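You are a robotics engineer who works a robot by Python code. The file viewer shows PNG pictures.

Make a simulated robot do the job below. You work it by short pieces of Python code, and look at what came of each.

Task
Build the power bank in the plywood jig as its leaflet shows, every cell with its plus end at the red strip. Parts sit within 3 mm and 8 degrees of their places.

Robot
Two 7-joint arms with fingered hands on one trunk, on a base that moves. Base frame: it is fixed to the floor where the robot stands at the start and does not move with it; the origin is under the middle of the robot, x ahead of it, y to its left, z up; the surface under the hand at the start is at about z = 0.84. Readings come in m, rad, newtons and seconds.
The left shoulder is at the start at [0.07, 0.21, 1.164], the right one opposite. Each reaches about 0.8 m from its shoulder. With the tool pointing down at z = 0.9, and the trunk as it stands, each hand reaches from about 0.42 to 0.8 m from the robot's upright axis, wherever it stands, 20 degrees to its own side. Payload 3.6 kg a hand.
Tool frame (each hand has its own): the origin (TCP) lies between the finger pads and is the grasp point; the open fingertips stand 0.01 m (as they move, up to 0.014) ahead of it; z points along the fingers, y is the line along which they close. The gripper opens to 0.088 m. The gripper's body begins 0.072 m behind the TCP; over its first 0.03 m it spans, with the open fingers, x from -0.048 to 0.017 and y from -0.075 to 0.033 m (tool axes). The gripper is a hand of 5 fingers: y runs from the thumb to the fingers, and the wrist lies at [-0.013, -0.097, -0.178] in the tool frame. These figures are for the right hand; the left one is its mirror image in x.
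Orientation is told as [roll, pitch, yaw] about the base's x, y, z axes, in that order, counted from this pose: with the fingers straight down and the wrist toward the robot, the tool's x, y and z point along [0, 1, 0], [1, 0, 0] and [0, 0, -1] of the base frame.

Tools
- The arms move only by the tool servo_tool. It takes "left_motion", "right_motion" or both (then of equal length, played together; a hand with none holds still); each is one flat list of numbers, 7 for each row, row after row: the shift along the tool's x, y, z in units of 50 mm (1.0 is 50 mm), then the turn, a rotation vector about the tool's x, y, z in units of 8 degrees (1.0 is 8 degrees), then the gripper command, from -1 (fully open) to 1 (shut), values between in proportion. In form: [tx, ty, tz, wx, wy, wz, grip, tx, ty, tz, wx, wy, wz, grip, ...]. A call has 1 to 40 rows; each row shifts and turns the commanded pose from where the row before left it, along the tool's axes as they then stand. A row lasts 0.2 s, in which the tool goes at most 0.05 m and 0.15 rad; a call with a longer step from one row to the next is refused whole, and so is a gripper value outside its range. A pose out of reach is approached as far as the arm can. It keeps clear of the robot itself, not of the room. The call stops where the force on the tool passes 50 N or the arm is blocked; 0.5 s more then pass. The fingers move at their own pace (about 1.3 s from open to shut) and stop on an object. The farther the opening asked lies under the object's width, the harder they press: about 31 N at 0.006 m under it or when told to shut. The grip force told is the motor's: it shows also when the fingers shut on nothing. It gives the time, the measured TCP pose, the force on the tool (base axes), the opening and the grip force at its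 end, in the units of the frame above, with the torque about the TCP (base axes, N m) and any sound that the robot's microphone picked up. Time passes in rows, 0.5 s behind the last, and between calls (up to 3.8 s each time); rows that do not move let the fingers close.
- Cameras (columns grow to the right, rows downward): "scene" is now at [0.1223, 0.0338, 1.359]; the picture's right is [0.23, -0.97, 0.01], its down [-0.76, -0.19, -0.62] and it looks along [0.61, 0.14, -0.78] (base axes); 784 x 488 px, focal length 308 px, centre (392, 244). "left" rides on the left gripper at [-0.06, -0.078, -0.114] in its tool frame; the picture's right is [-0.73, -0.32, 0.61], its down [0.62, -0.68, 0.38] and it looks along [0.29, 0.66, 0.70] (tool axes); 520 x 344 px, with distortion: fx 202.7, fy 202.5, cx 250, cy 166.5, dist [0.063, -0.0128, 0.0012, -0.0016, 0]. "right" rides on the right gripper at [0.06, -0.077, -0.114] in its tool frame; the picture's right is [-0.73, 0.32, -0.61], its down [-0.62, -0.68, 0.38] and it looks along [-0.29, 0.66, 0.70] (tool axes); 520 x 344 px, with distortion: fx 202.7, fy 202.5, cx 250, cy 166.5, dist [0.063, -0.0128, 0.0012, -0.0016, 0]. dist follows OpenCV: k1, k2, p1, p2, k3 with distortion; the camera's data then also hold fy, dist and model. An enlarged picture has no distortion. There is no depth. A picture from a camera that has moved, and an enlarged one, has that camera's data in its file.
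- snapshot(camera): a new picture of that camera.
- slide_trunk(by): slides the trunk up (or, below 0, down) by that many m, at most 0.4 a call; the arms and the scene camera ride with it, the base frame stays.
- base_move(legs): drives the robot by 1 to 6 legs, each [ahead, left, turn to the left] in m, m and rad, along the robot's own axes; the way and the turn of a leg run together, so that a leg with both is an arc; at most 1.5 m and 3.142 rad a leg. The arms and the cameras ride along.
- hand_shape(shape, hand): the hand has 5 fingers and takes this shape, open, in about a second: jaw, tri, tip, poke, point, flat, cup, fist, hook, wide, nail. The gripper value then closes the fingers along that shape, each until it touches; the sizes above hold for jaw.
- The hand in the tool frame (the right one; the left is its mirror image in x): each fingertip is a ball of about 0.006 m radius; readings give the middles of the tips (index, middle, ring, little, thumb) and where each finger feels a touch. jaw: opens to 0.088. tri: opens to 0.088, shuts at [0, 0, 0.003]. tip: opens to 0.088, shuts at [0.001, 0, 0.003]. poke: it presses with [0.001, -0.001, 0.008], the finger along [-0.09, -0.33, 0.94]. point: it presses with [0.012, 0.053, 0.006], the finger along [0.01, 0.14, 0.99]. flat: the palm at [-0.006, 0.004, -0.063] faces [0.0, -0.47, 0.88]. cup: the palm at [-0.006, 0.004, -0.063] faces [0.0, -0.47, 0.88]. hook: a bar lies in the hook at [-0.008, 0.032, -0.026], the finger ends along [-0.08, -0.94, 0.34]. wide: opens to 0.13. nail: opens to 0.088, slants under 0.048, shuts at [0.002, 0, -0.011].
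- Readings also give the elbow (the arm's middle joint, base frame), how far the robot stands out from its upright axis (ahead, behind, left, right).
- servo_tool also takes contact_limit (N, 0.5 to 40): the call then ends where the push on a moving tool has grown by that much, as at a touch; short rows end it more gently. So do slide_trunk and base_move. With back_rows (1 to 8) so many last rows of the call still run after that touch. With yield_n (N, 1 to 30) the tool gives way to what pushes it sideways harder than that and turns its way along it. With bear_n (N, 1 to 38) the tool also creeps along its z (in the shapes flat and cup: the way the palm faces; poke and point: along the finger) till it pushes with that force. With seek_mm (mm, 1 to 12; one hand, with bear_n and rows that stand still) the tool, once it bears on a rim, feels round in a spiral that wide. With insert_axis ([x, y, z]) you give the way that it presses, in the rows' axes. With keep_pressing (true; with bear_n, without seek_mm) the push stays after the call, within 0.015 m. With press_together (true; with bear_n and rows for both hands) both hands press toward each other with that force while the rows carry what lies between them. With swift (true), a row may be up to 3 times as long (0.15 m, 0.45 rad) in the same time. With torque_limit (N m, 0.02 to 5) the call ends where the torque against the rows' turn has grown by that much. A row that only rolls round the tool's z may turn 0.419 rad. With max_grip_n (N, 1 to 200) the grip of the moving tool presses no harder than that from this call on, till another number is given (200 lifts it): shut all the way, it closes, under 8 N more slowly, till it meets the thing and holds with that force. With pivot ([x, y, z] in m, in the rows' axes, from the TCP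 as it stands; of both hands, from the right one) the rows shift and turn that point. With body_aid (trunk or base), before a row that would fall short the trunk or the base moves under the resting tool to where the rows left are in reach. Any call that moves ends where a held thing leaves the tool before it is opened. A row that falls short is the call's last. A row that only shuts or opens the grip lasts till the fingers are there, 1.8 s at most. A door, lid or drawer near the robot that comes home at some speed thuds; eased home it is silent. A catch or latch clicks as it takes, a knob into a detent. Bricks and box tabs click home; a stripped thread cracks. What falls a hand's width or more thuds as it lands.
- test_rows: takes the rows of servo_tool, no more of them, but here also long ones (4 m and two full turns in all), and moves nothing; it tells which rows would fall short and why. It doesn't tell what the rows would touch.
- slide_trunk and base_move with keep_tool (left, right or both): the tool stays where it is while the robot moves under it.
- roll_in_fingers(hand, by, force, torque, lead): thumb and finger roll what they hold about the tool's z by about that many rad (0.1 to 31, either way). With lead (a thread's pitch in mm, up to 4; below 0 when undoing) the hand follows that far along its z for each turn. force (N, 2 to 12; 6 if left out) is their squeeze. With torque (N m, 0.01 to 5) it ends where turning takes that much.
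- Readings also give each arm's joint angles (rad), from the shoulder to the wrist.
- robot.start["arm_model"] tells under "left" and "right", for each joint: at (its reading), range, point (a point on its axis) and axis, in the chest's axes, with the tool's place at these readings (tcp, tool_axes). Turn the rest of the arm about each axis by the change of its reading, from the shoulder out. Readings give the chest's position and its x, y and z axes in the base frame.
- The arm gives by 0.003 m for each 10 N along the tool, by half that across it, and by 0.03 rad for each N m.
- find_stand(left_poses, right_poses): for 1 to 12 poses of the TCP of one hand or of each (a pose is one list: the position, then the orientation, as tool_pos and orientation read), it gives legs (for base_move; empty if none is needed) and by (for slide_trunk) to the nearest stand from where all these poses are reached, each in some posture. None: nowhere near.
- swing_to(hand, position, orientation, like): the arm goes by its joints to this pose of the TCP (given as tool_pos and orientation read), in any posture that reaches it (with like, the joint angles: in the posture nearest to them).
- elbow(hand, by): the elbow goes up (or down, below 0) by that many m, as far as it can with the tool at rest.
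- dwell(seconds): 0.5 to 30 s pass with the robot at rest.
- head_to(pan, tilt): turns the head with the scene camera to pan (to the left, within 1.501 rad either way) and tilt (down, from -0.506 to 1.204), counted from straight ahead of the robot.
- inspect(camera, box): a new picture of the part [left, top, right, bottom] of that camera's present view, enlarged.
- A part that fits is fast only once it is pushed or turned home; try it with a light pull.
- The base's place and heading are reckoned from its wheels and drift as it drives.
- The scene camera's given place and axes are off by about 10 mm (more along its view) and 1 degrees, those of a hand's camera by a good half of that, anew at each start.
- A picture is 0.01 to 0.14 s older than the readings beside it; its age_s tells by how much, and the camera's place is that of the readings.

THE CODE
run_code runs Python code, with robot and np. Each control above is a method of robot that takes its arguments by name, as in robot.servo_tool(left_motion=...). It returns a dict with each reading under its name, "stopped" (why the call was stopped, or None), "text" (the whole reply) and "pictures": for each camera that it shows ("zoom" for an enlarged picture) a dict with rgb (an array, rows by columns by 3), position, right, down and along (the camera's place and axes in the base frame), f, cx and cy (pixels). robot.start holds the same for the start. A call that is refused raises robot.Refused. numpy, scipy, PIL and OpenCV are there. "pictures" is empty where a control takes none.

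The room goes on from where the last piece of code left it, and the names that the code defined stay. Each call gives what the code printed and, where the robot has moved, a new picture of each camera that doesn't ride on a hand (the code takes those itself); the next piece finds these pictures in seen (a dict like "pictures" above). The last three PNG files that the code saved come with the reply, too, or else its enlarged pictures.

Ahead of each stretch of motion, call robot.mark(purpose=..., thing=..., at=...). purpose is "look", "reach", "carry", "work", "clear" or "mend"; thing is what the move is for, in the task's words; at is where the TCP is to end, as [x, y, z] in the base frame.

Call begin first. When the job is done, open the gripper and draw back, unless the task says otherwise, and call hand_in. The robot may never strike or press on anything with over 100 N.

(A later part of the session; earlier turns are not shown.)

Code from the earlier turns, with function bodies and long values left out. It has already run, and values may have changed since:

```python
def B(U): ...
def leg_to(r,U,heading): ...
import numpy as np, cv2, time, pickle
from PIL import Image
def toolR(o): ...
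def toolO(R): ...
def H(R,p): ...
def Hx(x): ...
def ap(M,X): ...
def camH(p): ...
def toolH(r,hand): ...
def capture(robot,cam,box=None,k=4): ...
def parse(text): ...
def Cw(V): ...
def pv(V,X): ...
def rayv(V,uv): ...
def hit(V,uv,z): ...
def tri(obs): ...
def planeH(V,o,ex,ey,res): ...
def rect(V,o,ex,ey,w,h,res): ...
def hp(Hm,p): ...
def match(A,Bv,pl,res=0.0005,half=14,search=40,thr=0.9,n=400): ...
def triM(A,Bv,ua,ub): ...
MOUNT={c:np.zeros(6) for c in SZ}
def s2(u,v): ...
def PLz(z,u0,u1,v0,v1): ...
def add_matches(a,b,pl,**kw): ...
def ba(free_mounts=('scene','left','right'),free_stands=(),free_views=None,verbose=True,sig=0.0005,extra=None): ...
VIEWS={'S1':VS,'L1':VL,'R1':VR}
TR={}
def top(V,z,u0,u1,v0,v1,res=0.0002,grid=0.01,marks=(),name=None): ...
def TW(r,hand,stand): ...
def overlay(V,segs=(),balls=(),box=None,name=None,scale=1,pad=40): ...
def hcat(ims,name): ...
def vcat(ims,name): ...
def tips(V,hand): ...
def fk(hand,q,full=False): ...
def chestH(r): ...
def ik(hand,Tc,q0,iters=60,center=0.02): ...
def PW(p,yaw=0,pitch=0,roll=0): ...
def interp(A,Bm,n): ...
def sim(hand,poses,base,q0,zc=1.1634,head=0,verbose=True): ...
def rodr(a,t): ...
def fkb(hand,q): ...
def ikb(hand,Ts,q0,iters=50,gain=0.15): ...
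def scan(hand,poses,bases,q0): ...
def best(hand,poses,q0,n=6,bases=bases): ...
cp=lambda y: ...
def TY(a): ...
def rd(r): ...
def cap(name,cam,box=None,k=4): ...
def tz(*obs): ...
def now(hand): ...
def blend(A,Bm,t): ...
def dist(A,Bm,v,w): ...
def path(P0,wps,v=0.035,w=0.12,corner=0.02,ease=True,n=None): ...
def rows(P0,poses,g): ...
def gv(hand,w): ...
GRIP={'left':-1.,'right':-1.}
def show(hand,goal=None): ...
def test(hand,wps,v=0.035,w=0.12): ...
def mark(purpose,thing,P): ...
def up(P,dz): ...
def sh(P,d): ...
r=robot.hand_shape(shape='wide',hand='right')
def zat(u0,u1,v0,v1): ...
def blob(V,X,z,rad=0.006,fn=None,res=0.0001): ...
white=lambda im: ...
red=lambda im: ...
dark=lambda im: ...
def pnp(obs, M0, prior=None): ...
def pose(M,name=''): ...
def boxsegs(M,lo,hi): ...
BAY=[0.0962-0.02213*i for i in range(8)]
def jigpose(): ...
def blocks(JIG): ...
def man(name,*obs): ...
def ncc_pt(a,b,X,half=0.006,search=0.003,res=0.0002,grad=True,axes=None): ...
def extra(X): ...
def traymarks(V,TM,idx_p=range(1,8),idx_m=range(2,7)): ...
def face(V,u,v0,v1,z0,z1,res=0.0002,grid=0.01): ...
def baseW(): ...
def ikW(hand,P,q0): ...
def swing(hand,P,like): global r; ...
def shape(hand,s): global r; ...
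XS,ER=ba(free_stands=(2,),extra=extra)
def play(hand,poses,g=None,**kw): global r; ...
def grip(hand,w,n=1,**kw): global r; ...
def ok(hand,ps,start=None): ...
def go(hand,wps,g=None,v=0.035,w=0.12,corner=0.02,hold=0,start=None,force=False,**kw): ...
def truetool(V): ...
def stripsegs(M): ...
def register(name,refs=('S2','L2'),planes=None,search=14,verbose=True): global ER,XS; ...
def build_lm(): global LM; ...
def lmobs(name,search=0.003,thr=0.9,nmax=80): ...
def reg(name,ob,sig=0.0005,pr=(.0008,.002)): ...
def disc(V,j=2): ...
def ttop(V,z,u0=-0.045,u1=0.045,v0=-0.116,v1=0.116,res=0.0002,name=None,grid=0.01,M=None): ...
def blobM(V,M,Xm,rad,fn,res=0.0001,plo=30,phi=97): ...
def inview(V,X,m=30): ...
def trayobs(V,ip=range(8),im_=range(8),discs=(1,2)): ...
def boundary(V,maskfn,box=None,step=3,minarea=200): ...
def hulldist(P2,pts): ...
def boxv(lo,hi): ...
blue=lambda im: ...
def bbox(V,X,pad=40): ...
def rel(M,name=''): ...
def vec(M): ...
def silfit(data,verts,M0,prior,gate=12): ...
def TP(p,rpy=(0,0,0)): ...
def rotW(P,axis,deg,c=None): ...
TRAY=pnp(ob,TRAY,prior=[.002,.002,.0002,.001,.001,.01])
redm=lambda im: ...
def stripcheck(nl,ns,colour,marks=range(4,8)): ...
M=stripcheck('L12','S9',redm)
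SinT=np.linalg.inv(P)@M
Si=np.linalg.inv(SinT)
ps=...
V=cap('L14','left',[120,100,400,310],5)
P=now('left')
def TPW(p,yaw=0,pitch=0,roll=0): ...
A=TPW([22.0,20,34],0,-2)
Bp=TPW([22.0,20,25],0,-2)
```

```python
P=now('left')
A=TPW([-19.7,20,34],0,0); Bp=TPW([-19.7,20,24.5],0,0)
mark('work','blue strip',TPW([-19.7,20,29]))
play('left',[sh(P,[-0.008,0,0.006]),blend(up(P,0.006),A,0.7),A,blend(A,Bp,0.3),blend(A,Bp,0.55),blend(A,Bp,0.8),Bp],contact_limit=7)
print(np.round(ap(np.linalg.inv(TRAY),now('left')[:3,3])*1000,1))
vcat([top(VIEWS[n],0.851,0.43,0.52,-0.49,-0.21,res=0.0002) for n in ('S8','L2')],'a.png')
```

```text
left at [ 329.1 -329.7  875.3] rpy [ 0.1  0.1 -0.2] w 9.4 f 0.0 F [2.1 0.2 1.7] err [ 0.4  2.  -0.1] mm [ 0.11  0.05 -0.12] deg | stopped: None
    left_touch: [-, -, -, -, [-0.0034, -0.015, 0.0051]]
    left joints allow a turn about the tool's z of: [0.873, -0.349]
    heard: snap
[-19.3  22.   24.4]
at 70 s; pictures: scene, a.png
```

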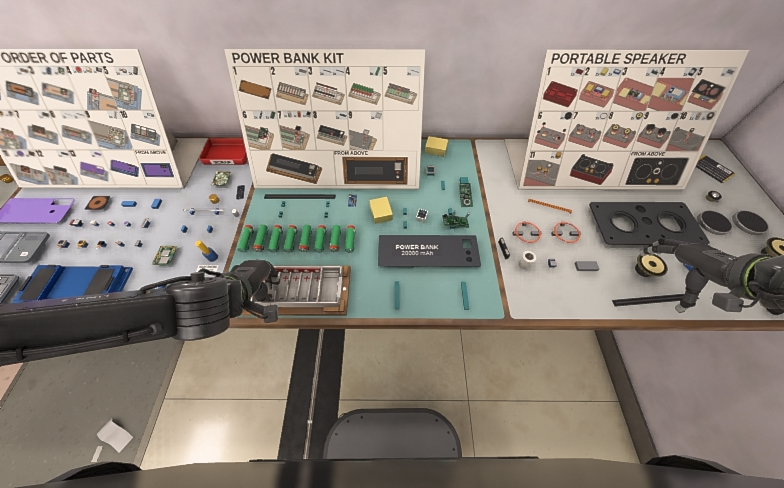

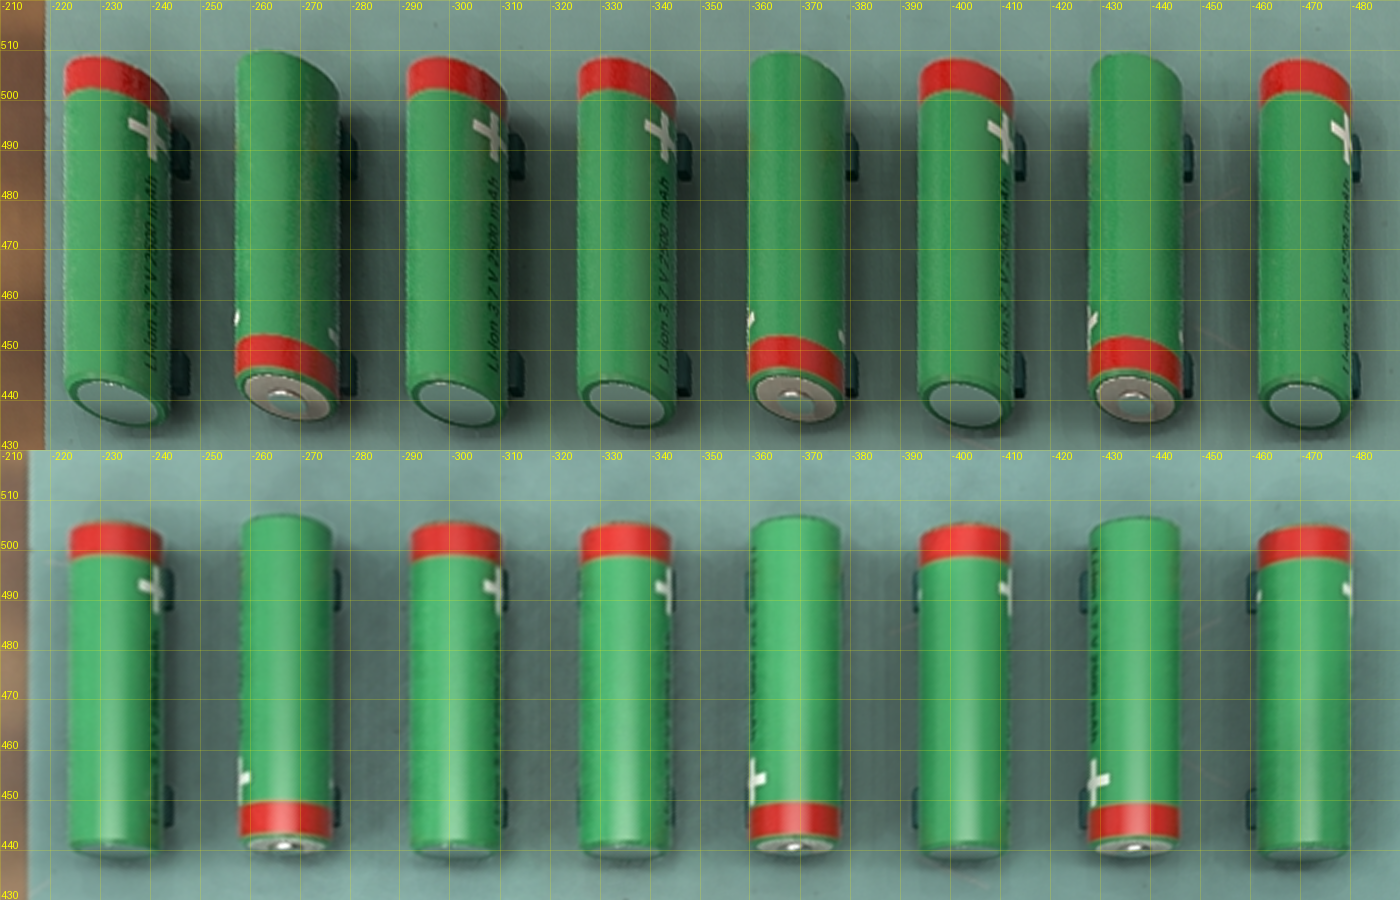

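```python
CMD={'left':sh(Bp,[0,0.0026,0]),'right':now('right')}
def play(hand,poses,g=None,start=None,free=False,quiet=False,**kw):
    global r
    if g is None: g=GRIP[hand]
    P0=CMD[hand] if start is None else start
    r=robot.servo_tool(**{hand+'_motion':rows(P0,poses,g)},**kw)
    GRIP[hand]=float(np.ravel(g)[-1]); show(hand,poses[-1])
    C=poses[-1]
    if r['stopped'] and not kw.get('back_rows'):
        N=now(hand); al=[P0]+list(poses); cand=[blend(a,b,t) for a,b in zip(al,al[1:]) for t in np.linspace(0,1,11)]
        C=min(cand,key=lambda X:dist(X,N,1,10))
    elif 'out of reach' in r['text']: C=now(hand)
    if start is not None: C=C@np.linalg.inv(start)@CMD[hand]
    CMD[hand]=C
    if free: CMD[hand]=blend(C,now(hand),0.4)
    return r
def go(hand,wps,g=None,v=0.035,w=0.12,corner=0.02,hold=0,start=None,force=False,**kw):
    P0=CMD[hand] if start is None else start
    ps=path(P0,wps,v,w,corner); ps+=[ps[-1]]*hold
    if not force and not ok(hand,ps,P0): raise RuntimeError('rows fall short')
    return play(hand,ps,g,start=start,**kw)
CV=[-0.2331-0.03399*i for i in range(8)]; CU=0.4723; CZ=0.8502
G=PW([CU,CV[0],CZ+0.006],-90)
mark('reach','cell 1',G)
P=CMD['left']
go('left',[up(P,0.03),up(G,0.04)],g=gv('left',0.023),v=0.03,free=True)
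print(r['left_fingertips'],r['left_joint angles'])
V=cap('L15','left',[130,0,520,344],4)
Image.fromarray(V['img']).save('a.png')
```

```text
left at [ 472.6 -236.   897.2] rpy [ -0.1  -0.  -90.1] w 25.3 f 0.1 F [-0.2  0.2 -0.5] err [ 0.3 -2.9  1. ] mm [ 0.    0.06 -0.06] deg | stopped: None
    left joints allow a turn about the tool's z of: [0.349, -0.873]
[[-0.0065, 0.0184, 0.0034], [0.008, 0.0174, 0.0033], [0.0209, -0.0059, -0.0463], [0.0316, -0.0075, -0.0514], [0.0003, -0.0178, 0.0022]] [1.264, 0.895, -1.719, 1.025, 2.314, -1.157, -1.751]
at 74 s; pictures: scene, a.png
```

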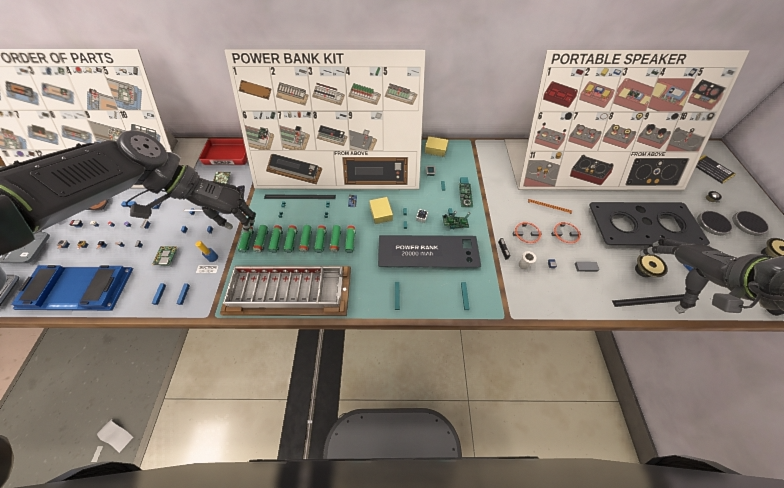

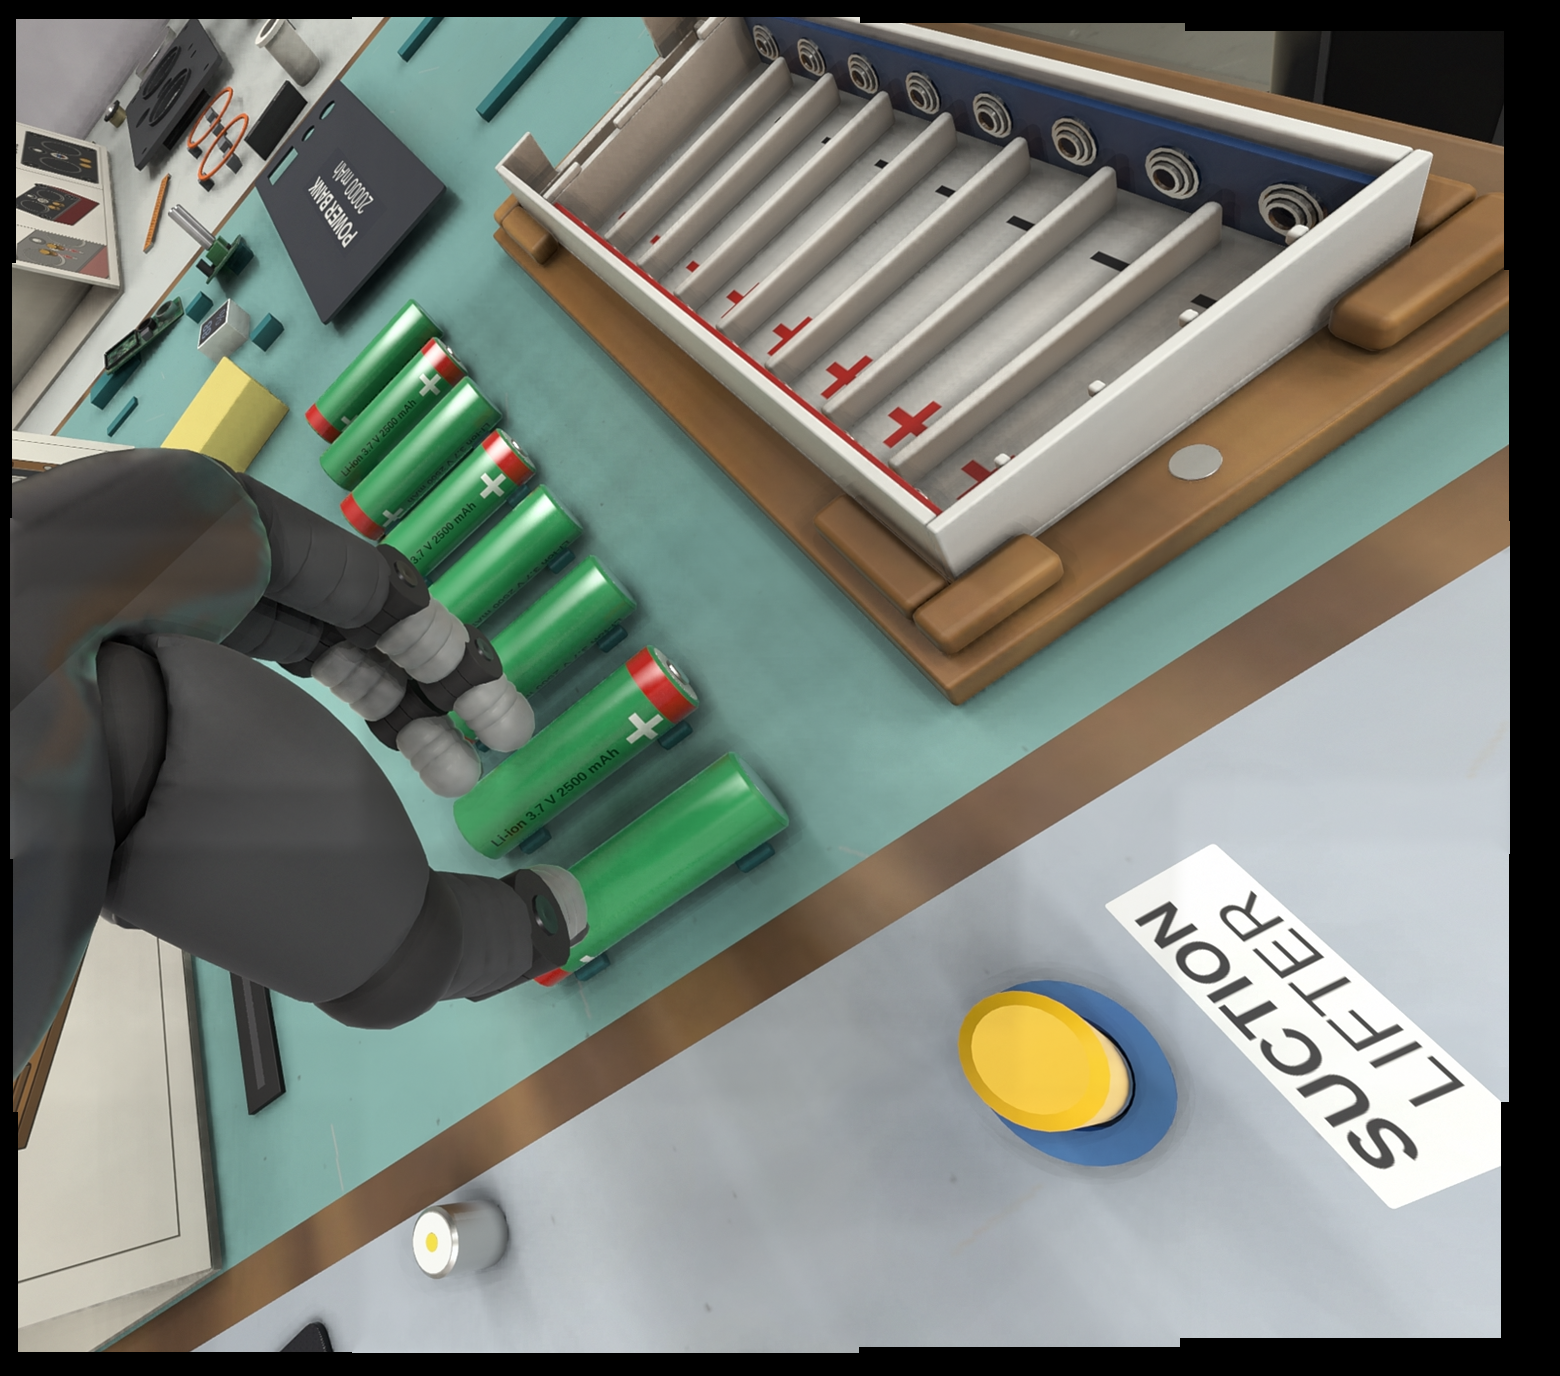

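```python
V=VIEWS['L15']
print('lifter top',tri([(V,(1028,1060)),(VIEWS['L1'],(404,897))]))
for a in ('S2','L2','L1'):
    print(add_matches(a,'L15',PLz(0.8412,0.36,0.42,-0.21,-0.13),res=0.0003,search=20,thr=0.9),add_matches(a,'L15',PLz(0.851,0.39,0.49,-0.78,-0.55),res=0.0004,search=16,thr=0.85))
X=XS[('man','jig',1)]; TR[('man','jig',1)]['L15']=blobM(V,np.eye(4),X,0.007,lambda im:im[...,2]-im[...,0]); print(TR[('man','jig',1)]['L15'])
# the white cylinder's yellow dot
yel=lambda im:im[...,0]-im[...,2]
Xw,e=tri([(V,(431,1242)),(VIEWS['L3'],(246,1184))]); print('white top',Xw,e)
TR[('man','white',0)]={n:blobM(VIEWS[n],np.eye(4),Xw,0.004,yel) for n in('L15','L3','S2','L2')}; print(TR[('man','white',0)])
TR[('man','white',0)]={k:v for k,v in TR[('man','white',0)].items() if v is not None}
OLD={k:v.copy() for k,v in MOUNT.items()}; oldj=[XS[('man','jig',j)].copy() for j in(1,2)]
XS,ER=ba(free_stands=(2,),extra=extra,sig=0.002,verbose=False); XS,ER=ba(free_stands=(2,),extra=extra); print(extra(XS))
print([np.round((XS[('man','jig',j)]-oldj[j-1])*1000,2) for j in (1,2)],XS[('man','white',0)],ER[('man','white',0)])
```

```text
lifter top (array([ 0.4277, -0.1694,  0.9002]), [0.0007326980591819554, 0.0007326980591819223])
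19 34
21 3
20 2
[1194.0772  461.9959]
white top [ 0.544  -0.1921  0.8601] [0.0003182277058181161, 0.0003182277058184267]
{'L15': array([ 431.2924, 1241.9407]), 'L3': array([ 245.775 , 1184.8623]), 'S2': array([443.3083, 993.7155]), 'L2': array([316.1667, 897.5992])}
L1 319 med mrad 0.03 dx [-0.1  0.1 -0.2 -0.2  0.   0.7]
L15 101 med mrad 0.01 dx [ 0.  -0.1 -0.3 -0.8 -0.4 -1.4]
L2 736 med mrad 0.05 dx [ 0.3  0.2  0.7 -0.1  0.7  1.4]
L3 193 med mrad 0.04 dx [-0.3 -0.3 -0.1  0.9 -0.5 -0.1]
R1 119 med mrad 0.06 dx [ 0.2 -0.   0.1  0.2  0.5 -0.2]
R2 338 med mrad 0.10 dx [-0.1  0.3  0.6 -1.   0.7 -0.7]
R3 125 med mrad 0.13 dx [ 0.2 -0.4 -0.3  1.1  0.6  1.4]
R5 32 med mrad 0.12 dx [-0.3  0.1 -0.4  0.2 -0.6 -0.1]
S1 878 med mrad 0.06 dx [ 0.  -0.   0.1 -0.1  0.3  0.4]
S2 1092 med mrad 0.06 dx [-0.   0.  -0.1 -0.2 -0.2 -0.1]
scene [-0.  -3.9 19.1 -9.4  4.4  9.2] +- [1.  1.  0.9 1.9 1.9 1.8]
left [-2.1  1.1  4.8 -2.4 -1.8  7.6] +- [0.7 0.6 0.7 1.7 1.6 1.5]
right [ 1.1  0.2 -0.7  4.5 14.7  3.9] +- [0.6 0.6 0.7 1.6 1.7 1.5]
[-0.2131 -0.1444  0.135  -0.0558]
[array([ 0.23, -0.71, -0.2 ]), array([ 0.23, -0.59, -0.2 ])] [ 0.5439 -0.1918  0.8591] 0.0002202770957591764
at 74 s; pictures: none, as the robot has not moved
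```

```python
JIG=jigpose(); TRAY=JIG.copy(); build_lm()
CV=[-0.2337-0.03399*i for i in range(8)]; CU=0.4725; CZ=0.8500
P=truetool(VIEWS['L15']); pose(P); CMD['left']=blend(CMD['left'],P,0.7)
def cellG(i,yaw): return PW([CU,CV[i],CZ+0.0055],yaw)@Hx(np.array([0,0.0005,0,0,0,0]))
G=cellG(0,-90)
mark('reach','cell 1',G)
go('left',[up(G,0.02),G],v=0.016)
grip('left',0.010,max_grip_n=12)
V=cap('L16','left',[220,120,440,330],5)
def cylv(rad,L,n=48):
    a=np.linspace(0,2*np.pi,n,endpoint=False); return np.array([[x,rad*np.cos(t),rad*np.sin(t)] for x in L for t in a])
CELL=cylv(0.0091,(-0.0325,0.0312))
def cylsegs(M,vs=CELL):
    n=len(vs)//2; W=ap(M,vs); return [np.vstack([W[:n],W[:1]]),np.vstack([W[n:],W[n:n+1]])]
C0=H(np.eye(3),[CU,CV[0],CZ])
overlay(V,cylsegs(C0),balls=[(c,0.006) for c in tips(V,'left')],box=[0,0,1100,1050],name='a.png')
```

```text
jig discs [ 348.8 -235.4  851. ] [ 348.2 -469.1  851. ] 0.23375116302129637
361 landmarks 257 on the leaflet
 [ 472.4 -235.6  897.4] rpy [179.99   0.08   0.06]
left at [ 473.5 -233.2  857.9] rpy [  0.2  -0.1 -89.9] w 24.8 f 0.1 F [-1.2  0.4  8.2] err [1.  1.  2.4] mm [-0.11 -0.17  0.08] deg | stopped: None
    left_touch: [-, [0.007, 0.0298, 0.0015], -, -, -]
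    left joints allow a turn about the tool's z of: [0.349, -0.873]
left at [ 475.  -233.4  856.1] rpy [  0.2  -0.  -89.9] w 15.3 f 4.8 F [-0.2  0.8  5.8] | stopped: None
    left_touch: [[-0.0067, 0.0086, 0.0039], [0.0071, 0.0272, 0.0], -, -, [-0.0002, -0.0088, 0.0044]]
    left joints allow a turn about the tool's z of: [0.349, -0.873]
    tips [[-6.9, 12.3, 2.5], [8.0, 12.1, 1.4], [21.5, -5.3, -50.8], [31.1, -6.6, -55.0], [-0.1, -13.6, 2.3]]
at 77 s; pictures: scene, a.png
```

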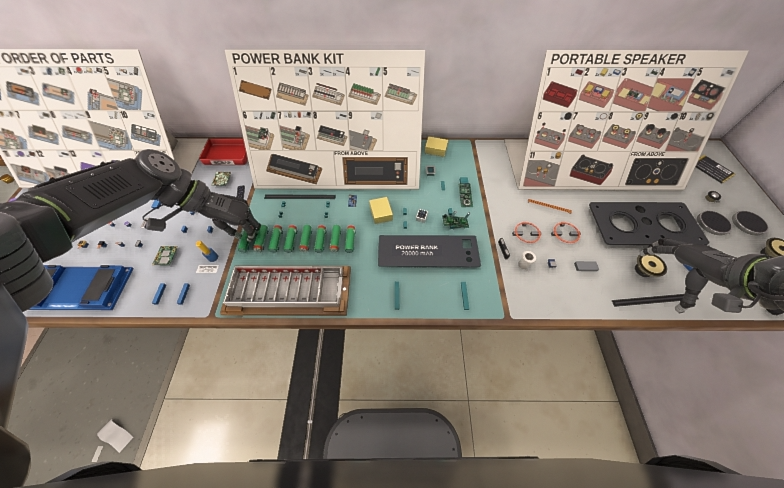

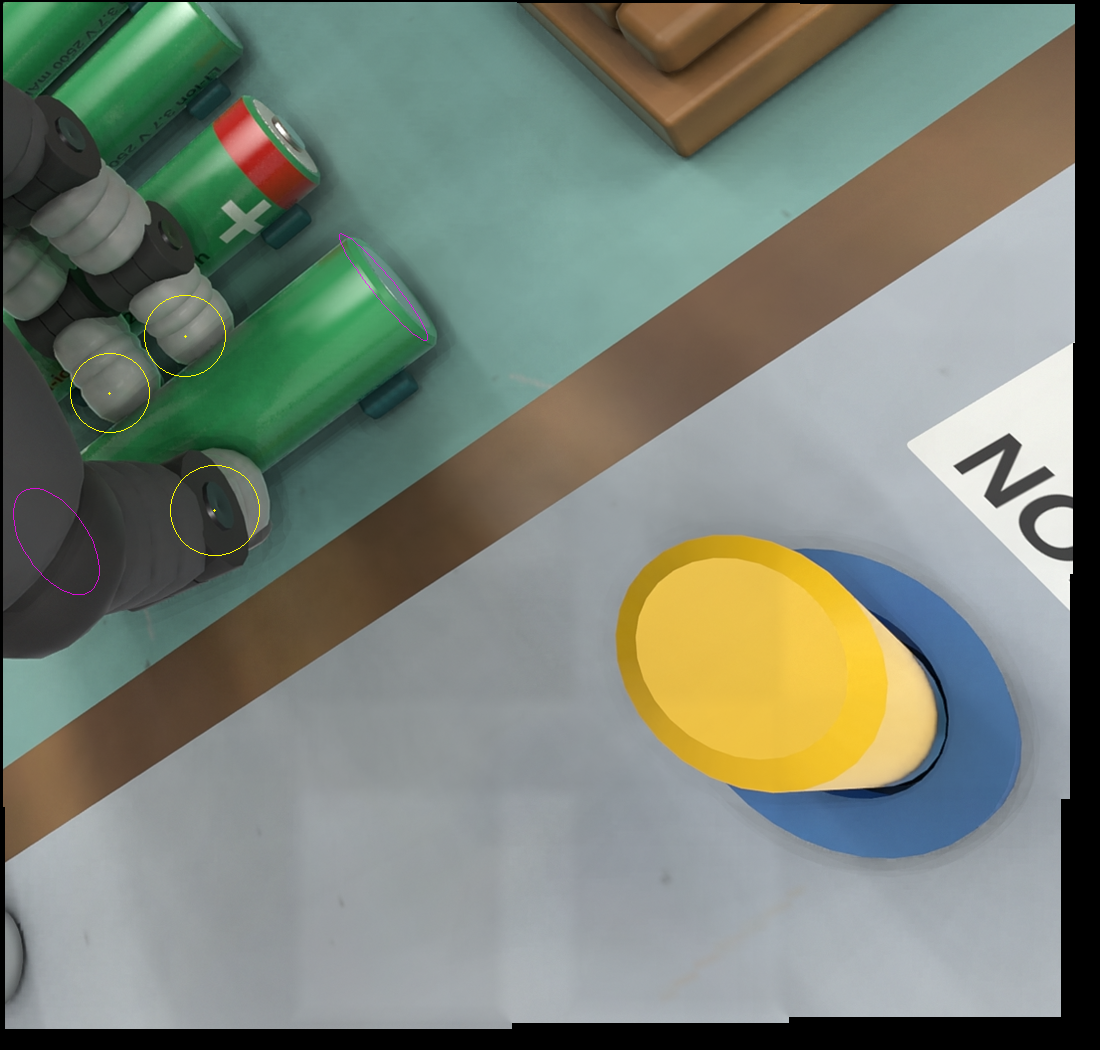

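```python
P=now('left'); CinT=np.linalg.inv(P)@C0
def bayP(i,z,du=0,dv=0): return TP([du,BAY[i]*1000+dv,z])
Q=bayP(0,33,0,-0.8)@np.linalg.inv(CinT); Q=H(TPW([0,0,0],-90)[:3,:3],Q[:3,3])
mark('carry','cell 1',up(Q,-0.008))
go('left',[up(CMD['left'],0.045),up(Q,0.014),Q],g=gv('left',0.004),v=0.022,corner=0.02,free=True,max_grip_n=12)
print(np.round(np.array(r['left_fingertips'])*1000,1).tolist())
green=lambda im:((im[...,1]>1.22*im[...,2])&(im[...,1]>1.35*im[...,0]))
def cellcheck(nl,ns,marks_p=range(8),marks_m=range(8),scene=True):
    V=cap(nl,'left',[220,60,480,310],4)
    reg(nl,trayobs(V,marks_p,marks_m,(1,2))+lmobs(nl))
    vs=[nl]
    if scene:
        cap(ns,'scene',[200,180,400,325],6); reg(ns,lmobs(ns)+[disc(VIEWS[ns])]*5); vs.append(ns)
    M0=truetool(V)@CinT
    data=[(VIEWS[n],boundary(VIEWS[n],green,bbox(VIEWS[n],ap(M0,CELL)))) for n in vs]
    M=silfit(data,CELL,M0,[.002,.001,.001,.001,.03,.03]); rel(M,'cell'); pose(np.linalg.inv(truetool(V))@M,'in tool')
    ims=[overlay(VIEWS[nl],cylsegs(M)+boxsegs(TRAY,[-0.0376,-0.0684,0.0223],[0.0376,0.1084,0.0224]),box=[0,0,1040,1000])]
    if scene: ims.append(overlay(VIEWS[ns],cylsegs(M),box=bbox(VIEWS[ns],ap(M,CELL),80),scale=2))
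    hcat(ims,'a.png'); return M
M=cellcheck('L17','S10')
```

```text
left at [ 471.6 -233.8  881.7] rpy [ -0.1   0.2 -89.9] w 8.3 f 12.1 F [ 0.6 -0.9 -0.7] err [120.3  22.8  -8.1] mm [0.17 0.06 0.23] deg | stopped: stopped in row 4 (left hand): the held thing left the tool; the commanded pose is now the measured one
    left joints allow a turn about the tool's z of: [0.349, -0.873]
    stopped in row 4 (left hand): the held thing left the tool; the commanded pose is now the measured one
[[-6.8, 8.1, 2.2], [6.7, 8.0, 2.4], [21.6, -5.7, -48.2], [30.9, -6.7, -53.0], [0.0, -4.3, 1.2]]
reg L17 19 mrad med 0.78 max 23.89 dx [-0.8 -1.1 -0.5  1.3  0.3 -0.3]
reg S10 27 mrad med 0.20 max 1.50 dx [-0.3  0.8 -0.9 -0.2 -0.1 -0.2]
silfit pts [43, 4] rms px [1.6, 1.79] sd [ 0.13  0.33  0.5   1.05 20.3  14.66]
cell in tray [121.1 118.1  25.9] rpy [ 0.13 -0.76 -0.81]
in tool [-1.3 -0.2  6.4] rpy [-179.99    0.86    1.  ]
at 78 s; pictures: scene, a.png
```

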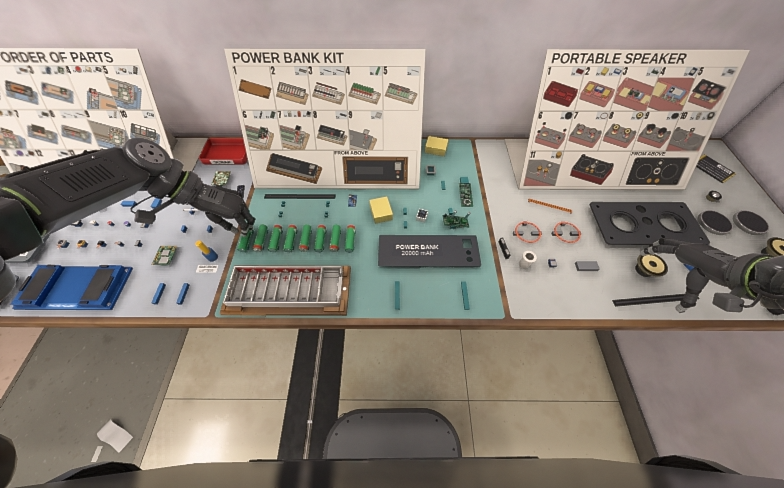

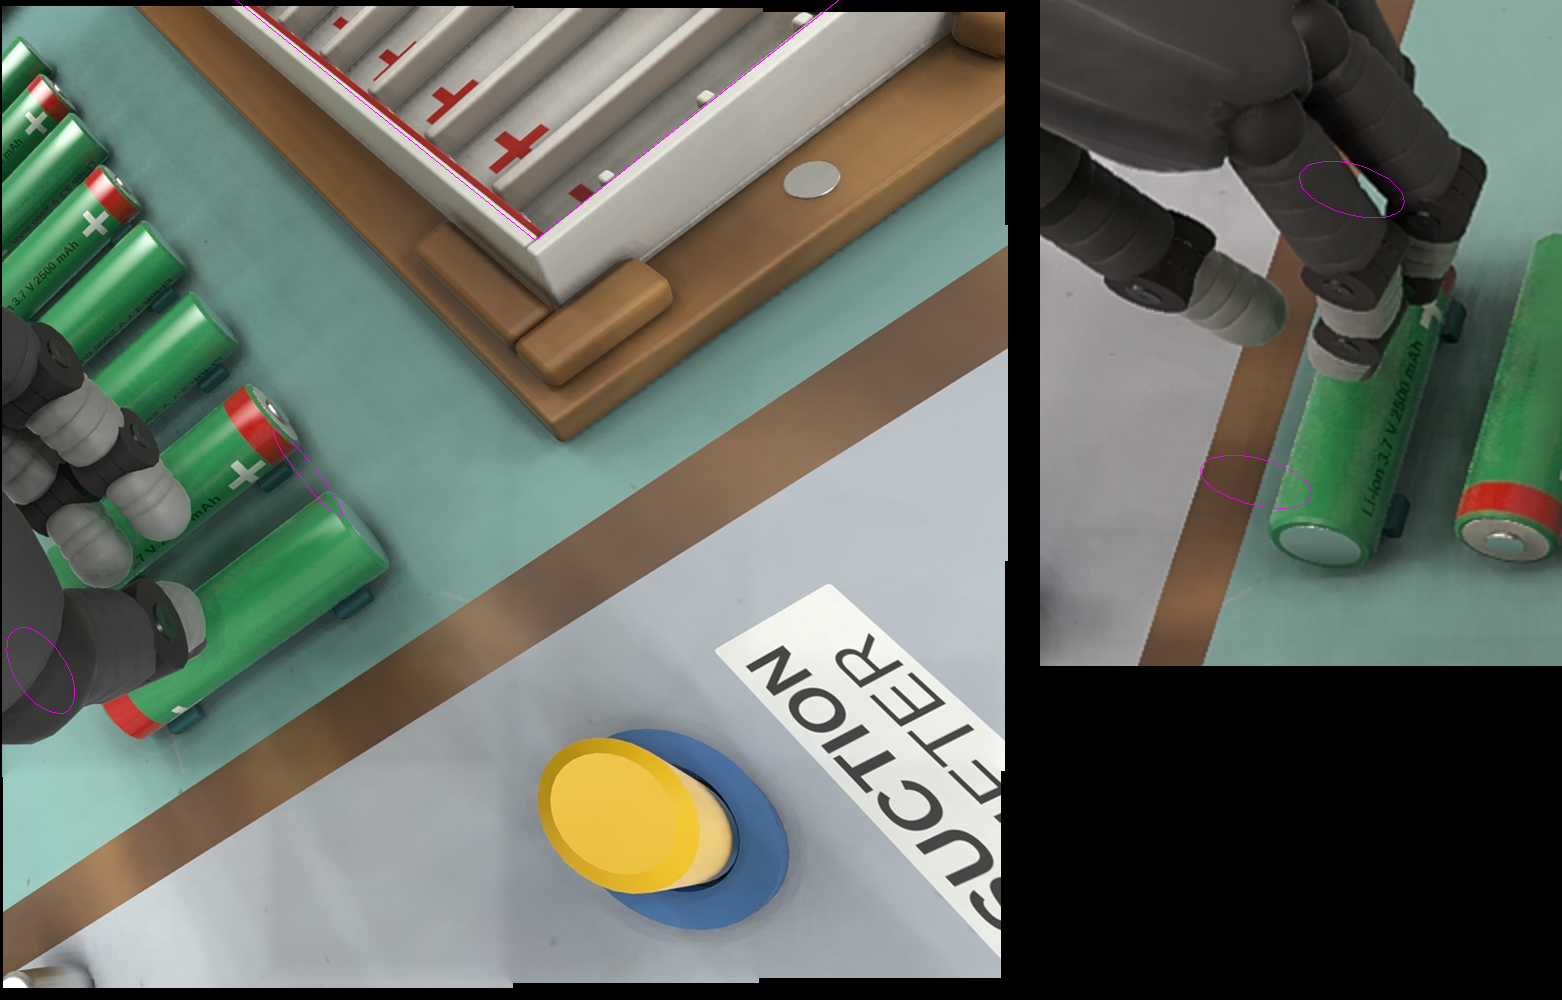

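```python
V=VIEWS['S10']; P=now('left')
im,_=rect(V,ap(P,[-0.004,-0.06,-0.07]),P[:3,1],P[:3,2],0.12,0.09,0.0002); Image.fromarray(im).save('b.png')
CMD['left']=now('left')
def cellG(i): return PW([CU+0.0005,CV[i],CZ+0.006],0)
G=cellG(0)
mark('mend','cell 1',G)
shape('left','tip')
go('left',[up(G,0.02)],g=gv('left',0.076),free=True)
print(np.round(np.array(r['left_fingertips'])*1000,1).tolist())
V=cap('L18','left',[200,80,460,340],4); reg('L18',lmobs('L18'))
overlay(V,cylsegs(C0),balls=[(c,0.006) for c in tips(V,'left')],box=[0,0,1040,1040],name='a.png')
pose(truetool(V))
```

```text
tip 0.0816 [[-0.0014, 0.0481, 0.0021], [0.0078, -0.0039, -0.039], [0.0211, -0.0058, -0.0467], [0.0302, -0.007, -0.0525], [-0.0001, -0.0494, 0.0018]]
left at [ 471.  -232.8  876.1] rpy [ 0.2 -0.4 -0. ] w 77.7 f 0.1 F [ 0.1 -0.6  0.2] err [-2.   0.9  0.1] mm [ 0.17 -0.4  -0.02] deg | stopped: None
    left joints allow a turn about the tool's z of: [0.349, -2.269]
[[-0.2, 43.9, 4.0], [8.5, -3.6, -40.5], [21.1, -5.8, -46.7], [29.5, -7.2, -51.9], [0.1, -45.1, 1.8]]
Traceback (most recent call last):
  File "code66", line 11, in <module>
    V=cap('L18','left',[200,80,460,340],4); reg('L18',lmobs('L18'))
                                            ~~~^^^^^^^^^^^^^^^^^^^^
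  File "code48", line 35, in reg
    s=least_squares(f,np.zeros(6),x_scale=1e-3,args=(sig*4,)); s=least_squares(f,s.x,x_scale=1e-3,args=(sig,)); V['dx']=s.x
  File "code48", line 33, in f
    V['dx']=x; e=(pv(V,X)-U)/V['K'][0,0]/sg; nn=np.linalg.norm(e,axis=1,keepdims=True)+1e-9
                  ~~^^^^^
ValueError: matmul: Input operand 1 has a mismatch in its core dimension 0, with gufunc signature (n?,k),(k,m?)->(n?,m?) (size 3 is different from 0)
at 82 s; pictures: scene, b.png
```

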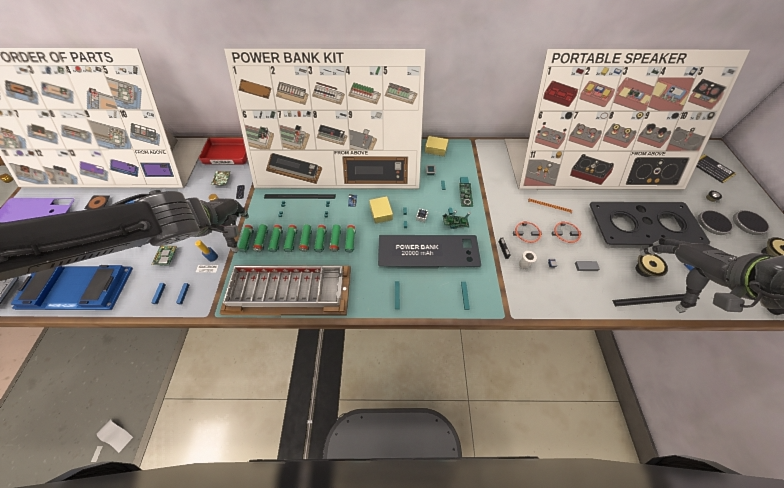

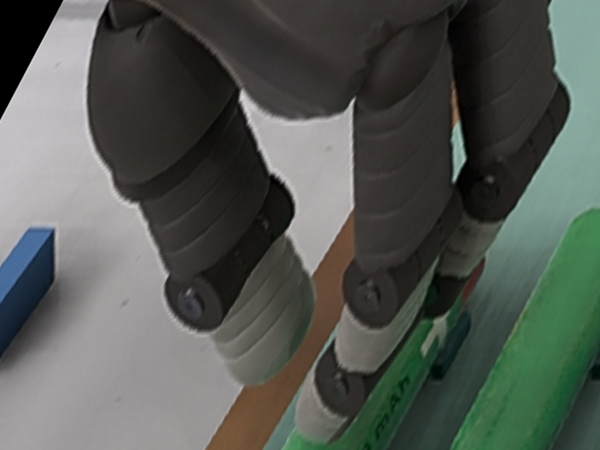

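```python
_reg=reg
def reg(name,ob,**kw):
    if len(ob)<2: VIEWS[name]['dx']=np.zeros(6); print('reg',name,'no landmarks'); return
    _reg(name,ob,**kw)
V=VIEWS['L18']; V['dx']=np.zeros(6)
segs=sum([cylsegs(H(np.eye(3),[CU,CV[i],CZ])) for i in (0,2,3)],[])
overlay(V,segs,balls=[(c,0.006) for c in tips(V,'left')],box=[0,0,1040,1040],name='a.png')
V2=cap('S11','scene',[200,180,400,325],6); reg('S11',lmobs('S11')+[disc(V2)]*5)
top(V2,0.850,0.43,0.52,-0.49,-0.21,res=0.0002,name='b.png')
```

```text
reg S11 28 mrad med 0.10 max 0.50 dx [-0.2  0.4 -0.1 -0.1 -0.  -0. ]
at 82 s; pictures: a.png, b.png
```

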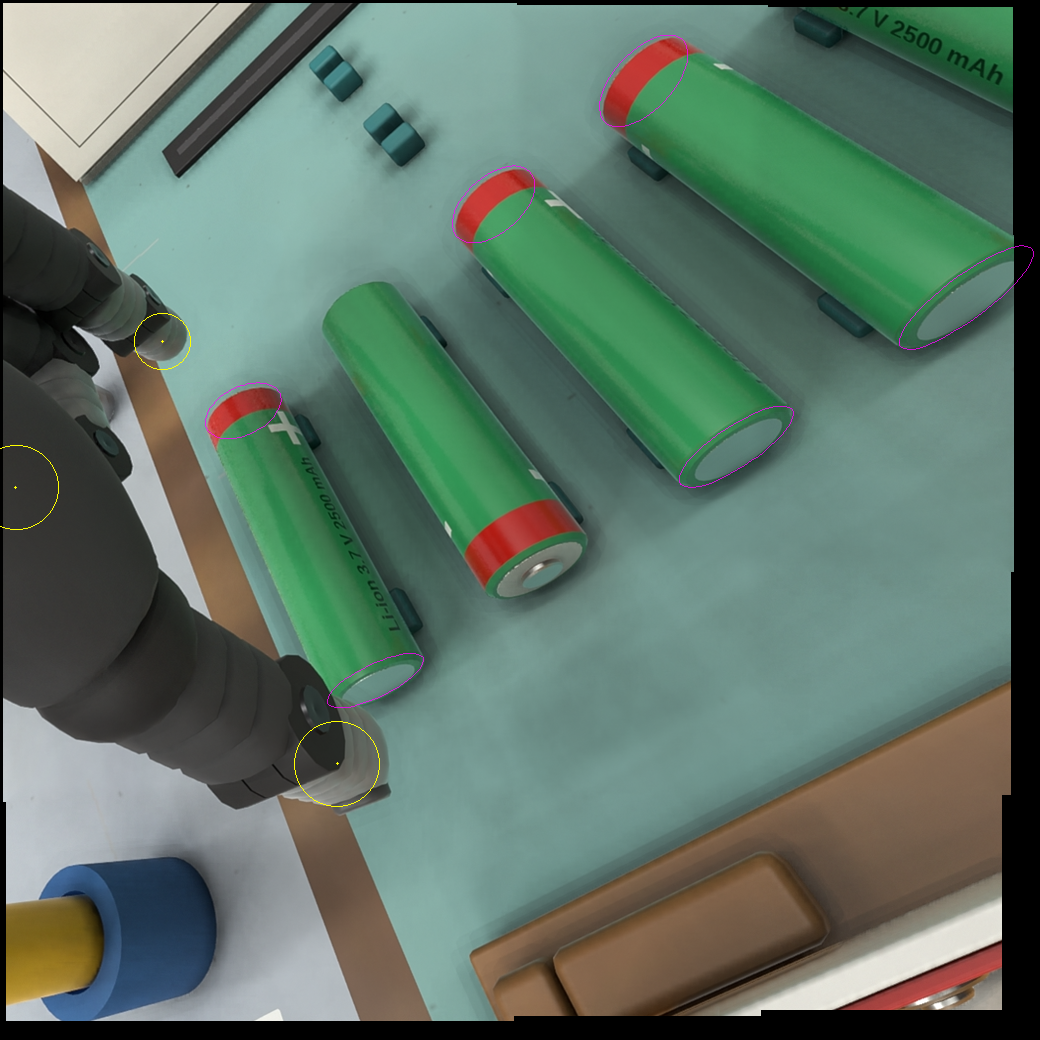

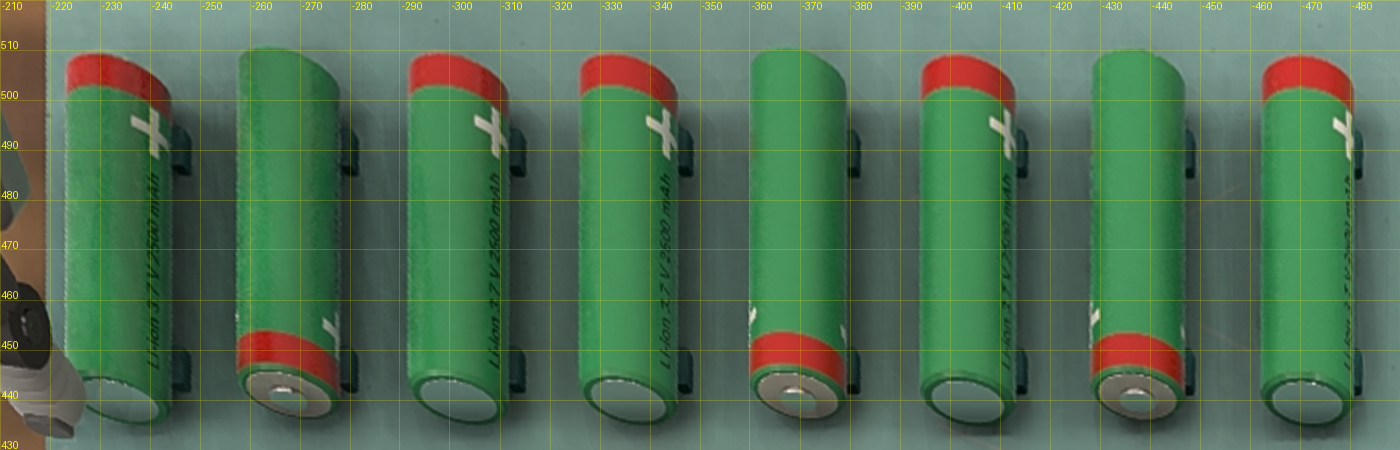

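```python
CMD['left']=blend(CMD['left'],now('left'),0.5)
def cellG(i): return PW([CU+0.0005,CV[i],CZ+0.0058],0)
G=cellG(0)
mark('reach','cell 1',G)
go('left',[G],v=0.012)
grip('left',None,max_grip_n=10)
assert 0.058<r['left_width']<0.068
P=now('left'); CinT=np.linalg.inv(P)@H(np.eye(3),[P[0,3]-0.0005,CV[0],CZ])
Q=bayP(0,34,0,-0.8)@np.linalg.inv(CinT); Q=H(TPW([0,0,0],0)[:3,:3],Q[:3,3])
mark('carry','cell 1',up(Q,-0.008))
go('left',[up(CMD['left'],0.045),up(Q,0.012),Q],v=0.022,corner=0.02,free=True)
print(np.round(np.array(r['left_fingertips'])*1000,1).tolist())
def cellcheck(nl,ns=None,marks_p=range(8),marks_m=range(8)):
    V=cap(nl,'left',[200,60,460,330],4)
    reg(nl,trayobs(V,marks_p,marks_m,(1,2))+lmobs(nl))
    vs=[nl]
    if ns:
        cap(ns,'scene',[200,180,400,325],6); reg(ns,lmobs(ns)+[disc(VIEWS[ns])]*5); vs.append(ns)
    M0=truetool(V)@CinT
    data=[(VIEWS[n],boundary(VIEWS[n],green,bbox(VIEWS[n],ap(M0,CELL)))) for n in vs]
    M=silfit(data,CELL,M0,[.002,.0015,.001,.001,.03,.03]); rel(M,'cell'); pose(np.linalg.inv(truetool(V))@M,'in tool')
    ims=[overlay(VIEWS[nl],cylsegs(M)+boxsegs(TRAY,[-0.0376,-0.0684,0.0223],[0.0376,0.1084,0.0224]),box=[0,0,1040,1080])]
    if ns: ims.append(overlay(VIEWS[ns],cylsegs(M),box=bbox(VIEWS[ns],ap(M,CELL),80),scale=2))
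    hcat(ims,'a.png'); return M
M=cellcheck('L19','S12')
```

```text
left at [ 473.1 -233.4  854.3] rpy [ 0.1  0.1 -0.1] w 77.7 f 0.1 F [ 0.7 -0.4 -0.2] err [ 0.1  0.3 -1.5] mm [ 0.06  0.06 -0.08] deg | stopped: None
    left joints allow a turn about the tool's z of: [0.349, -2.269]
left at [ 473.2 -233.2  854.6] rpy [ 0.1  0.2 -0.1] w 61.8 f 10.4 F [ 0.   0.1 -0. ] | stopped: None
    left_touch: [[-0.0001, 0.0333, 0.0027], -, -, -, [-0.0002, -0.0316, 0.0029]]
    left joints allow a turn about the tool's z of: [0.349, -2.269]
    tips [[0.3, 36.8, 2.9], [8.4, -2.8, -46.5], [19.5, -6.0, -52.8], [30.1, -6.1, -56.5], [-0.3, -35.7, 3.1]]
left at [ 350.9 -255.9  888.5] rpy [ 0.1  0.1 -0.1] w 61.8 f 9.6 F [ 0.1 -0.4 -0.8] err [ 1.6  0.4 -0.8] mm [0.06 0.06 0.07] deg | stopped: None
    left_touch: [[0.0001, 0.0327, 0.003], -, -, -, [0.0, -0.0325, 0.0026]]
    left joints allow a turn about the tool's z of: [0.349, -0.698]
[[0.3, 36.8, 2.9], [8.5, -1.8, -50.0], [20.7, -5.2, -55.0], [30.9, -5.3, -59.1], [-0.3, -35.7, 3.1]]
reg L19 11 mrad med 0.40 max 1.22 dx [ 0.3  1.  -1.  -0.5 -0.8  1.2]
reg S12 31 mrad med 0.16 max 0.71 dx [-0.3  0.2 -0.3 -0.2  0.1 -0.4]
silfit pts [181, 71] rms px [0.82, 1.86] sd [ 0.45  0.15  0.31  1.   15.06  7.41]
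cell in tray [ 0.2 97.5 27.8] rpy [0.09 0.69 0.38]
in tool [ 0.9 -0.4 10.3] rpy [179.94  -0.62  89.68]
at 89 s; pictures: scene, a.png
```

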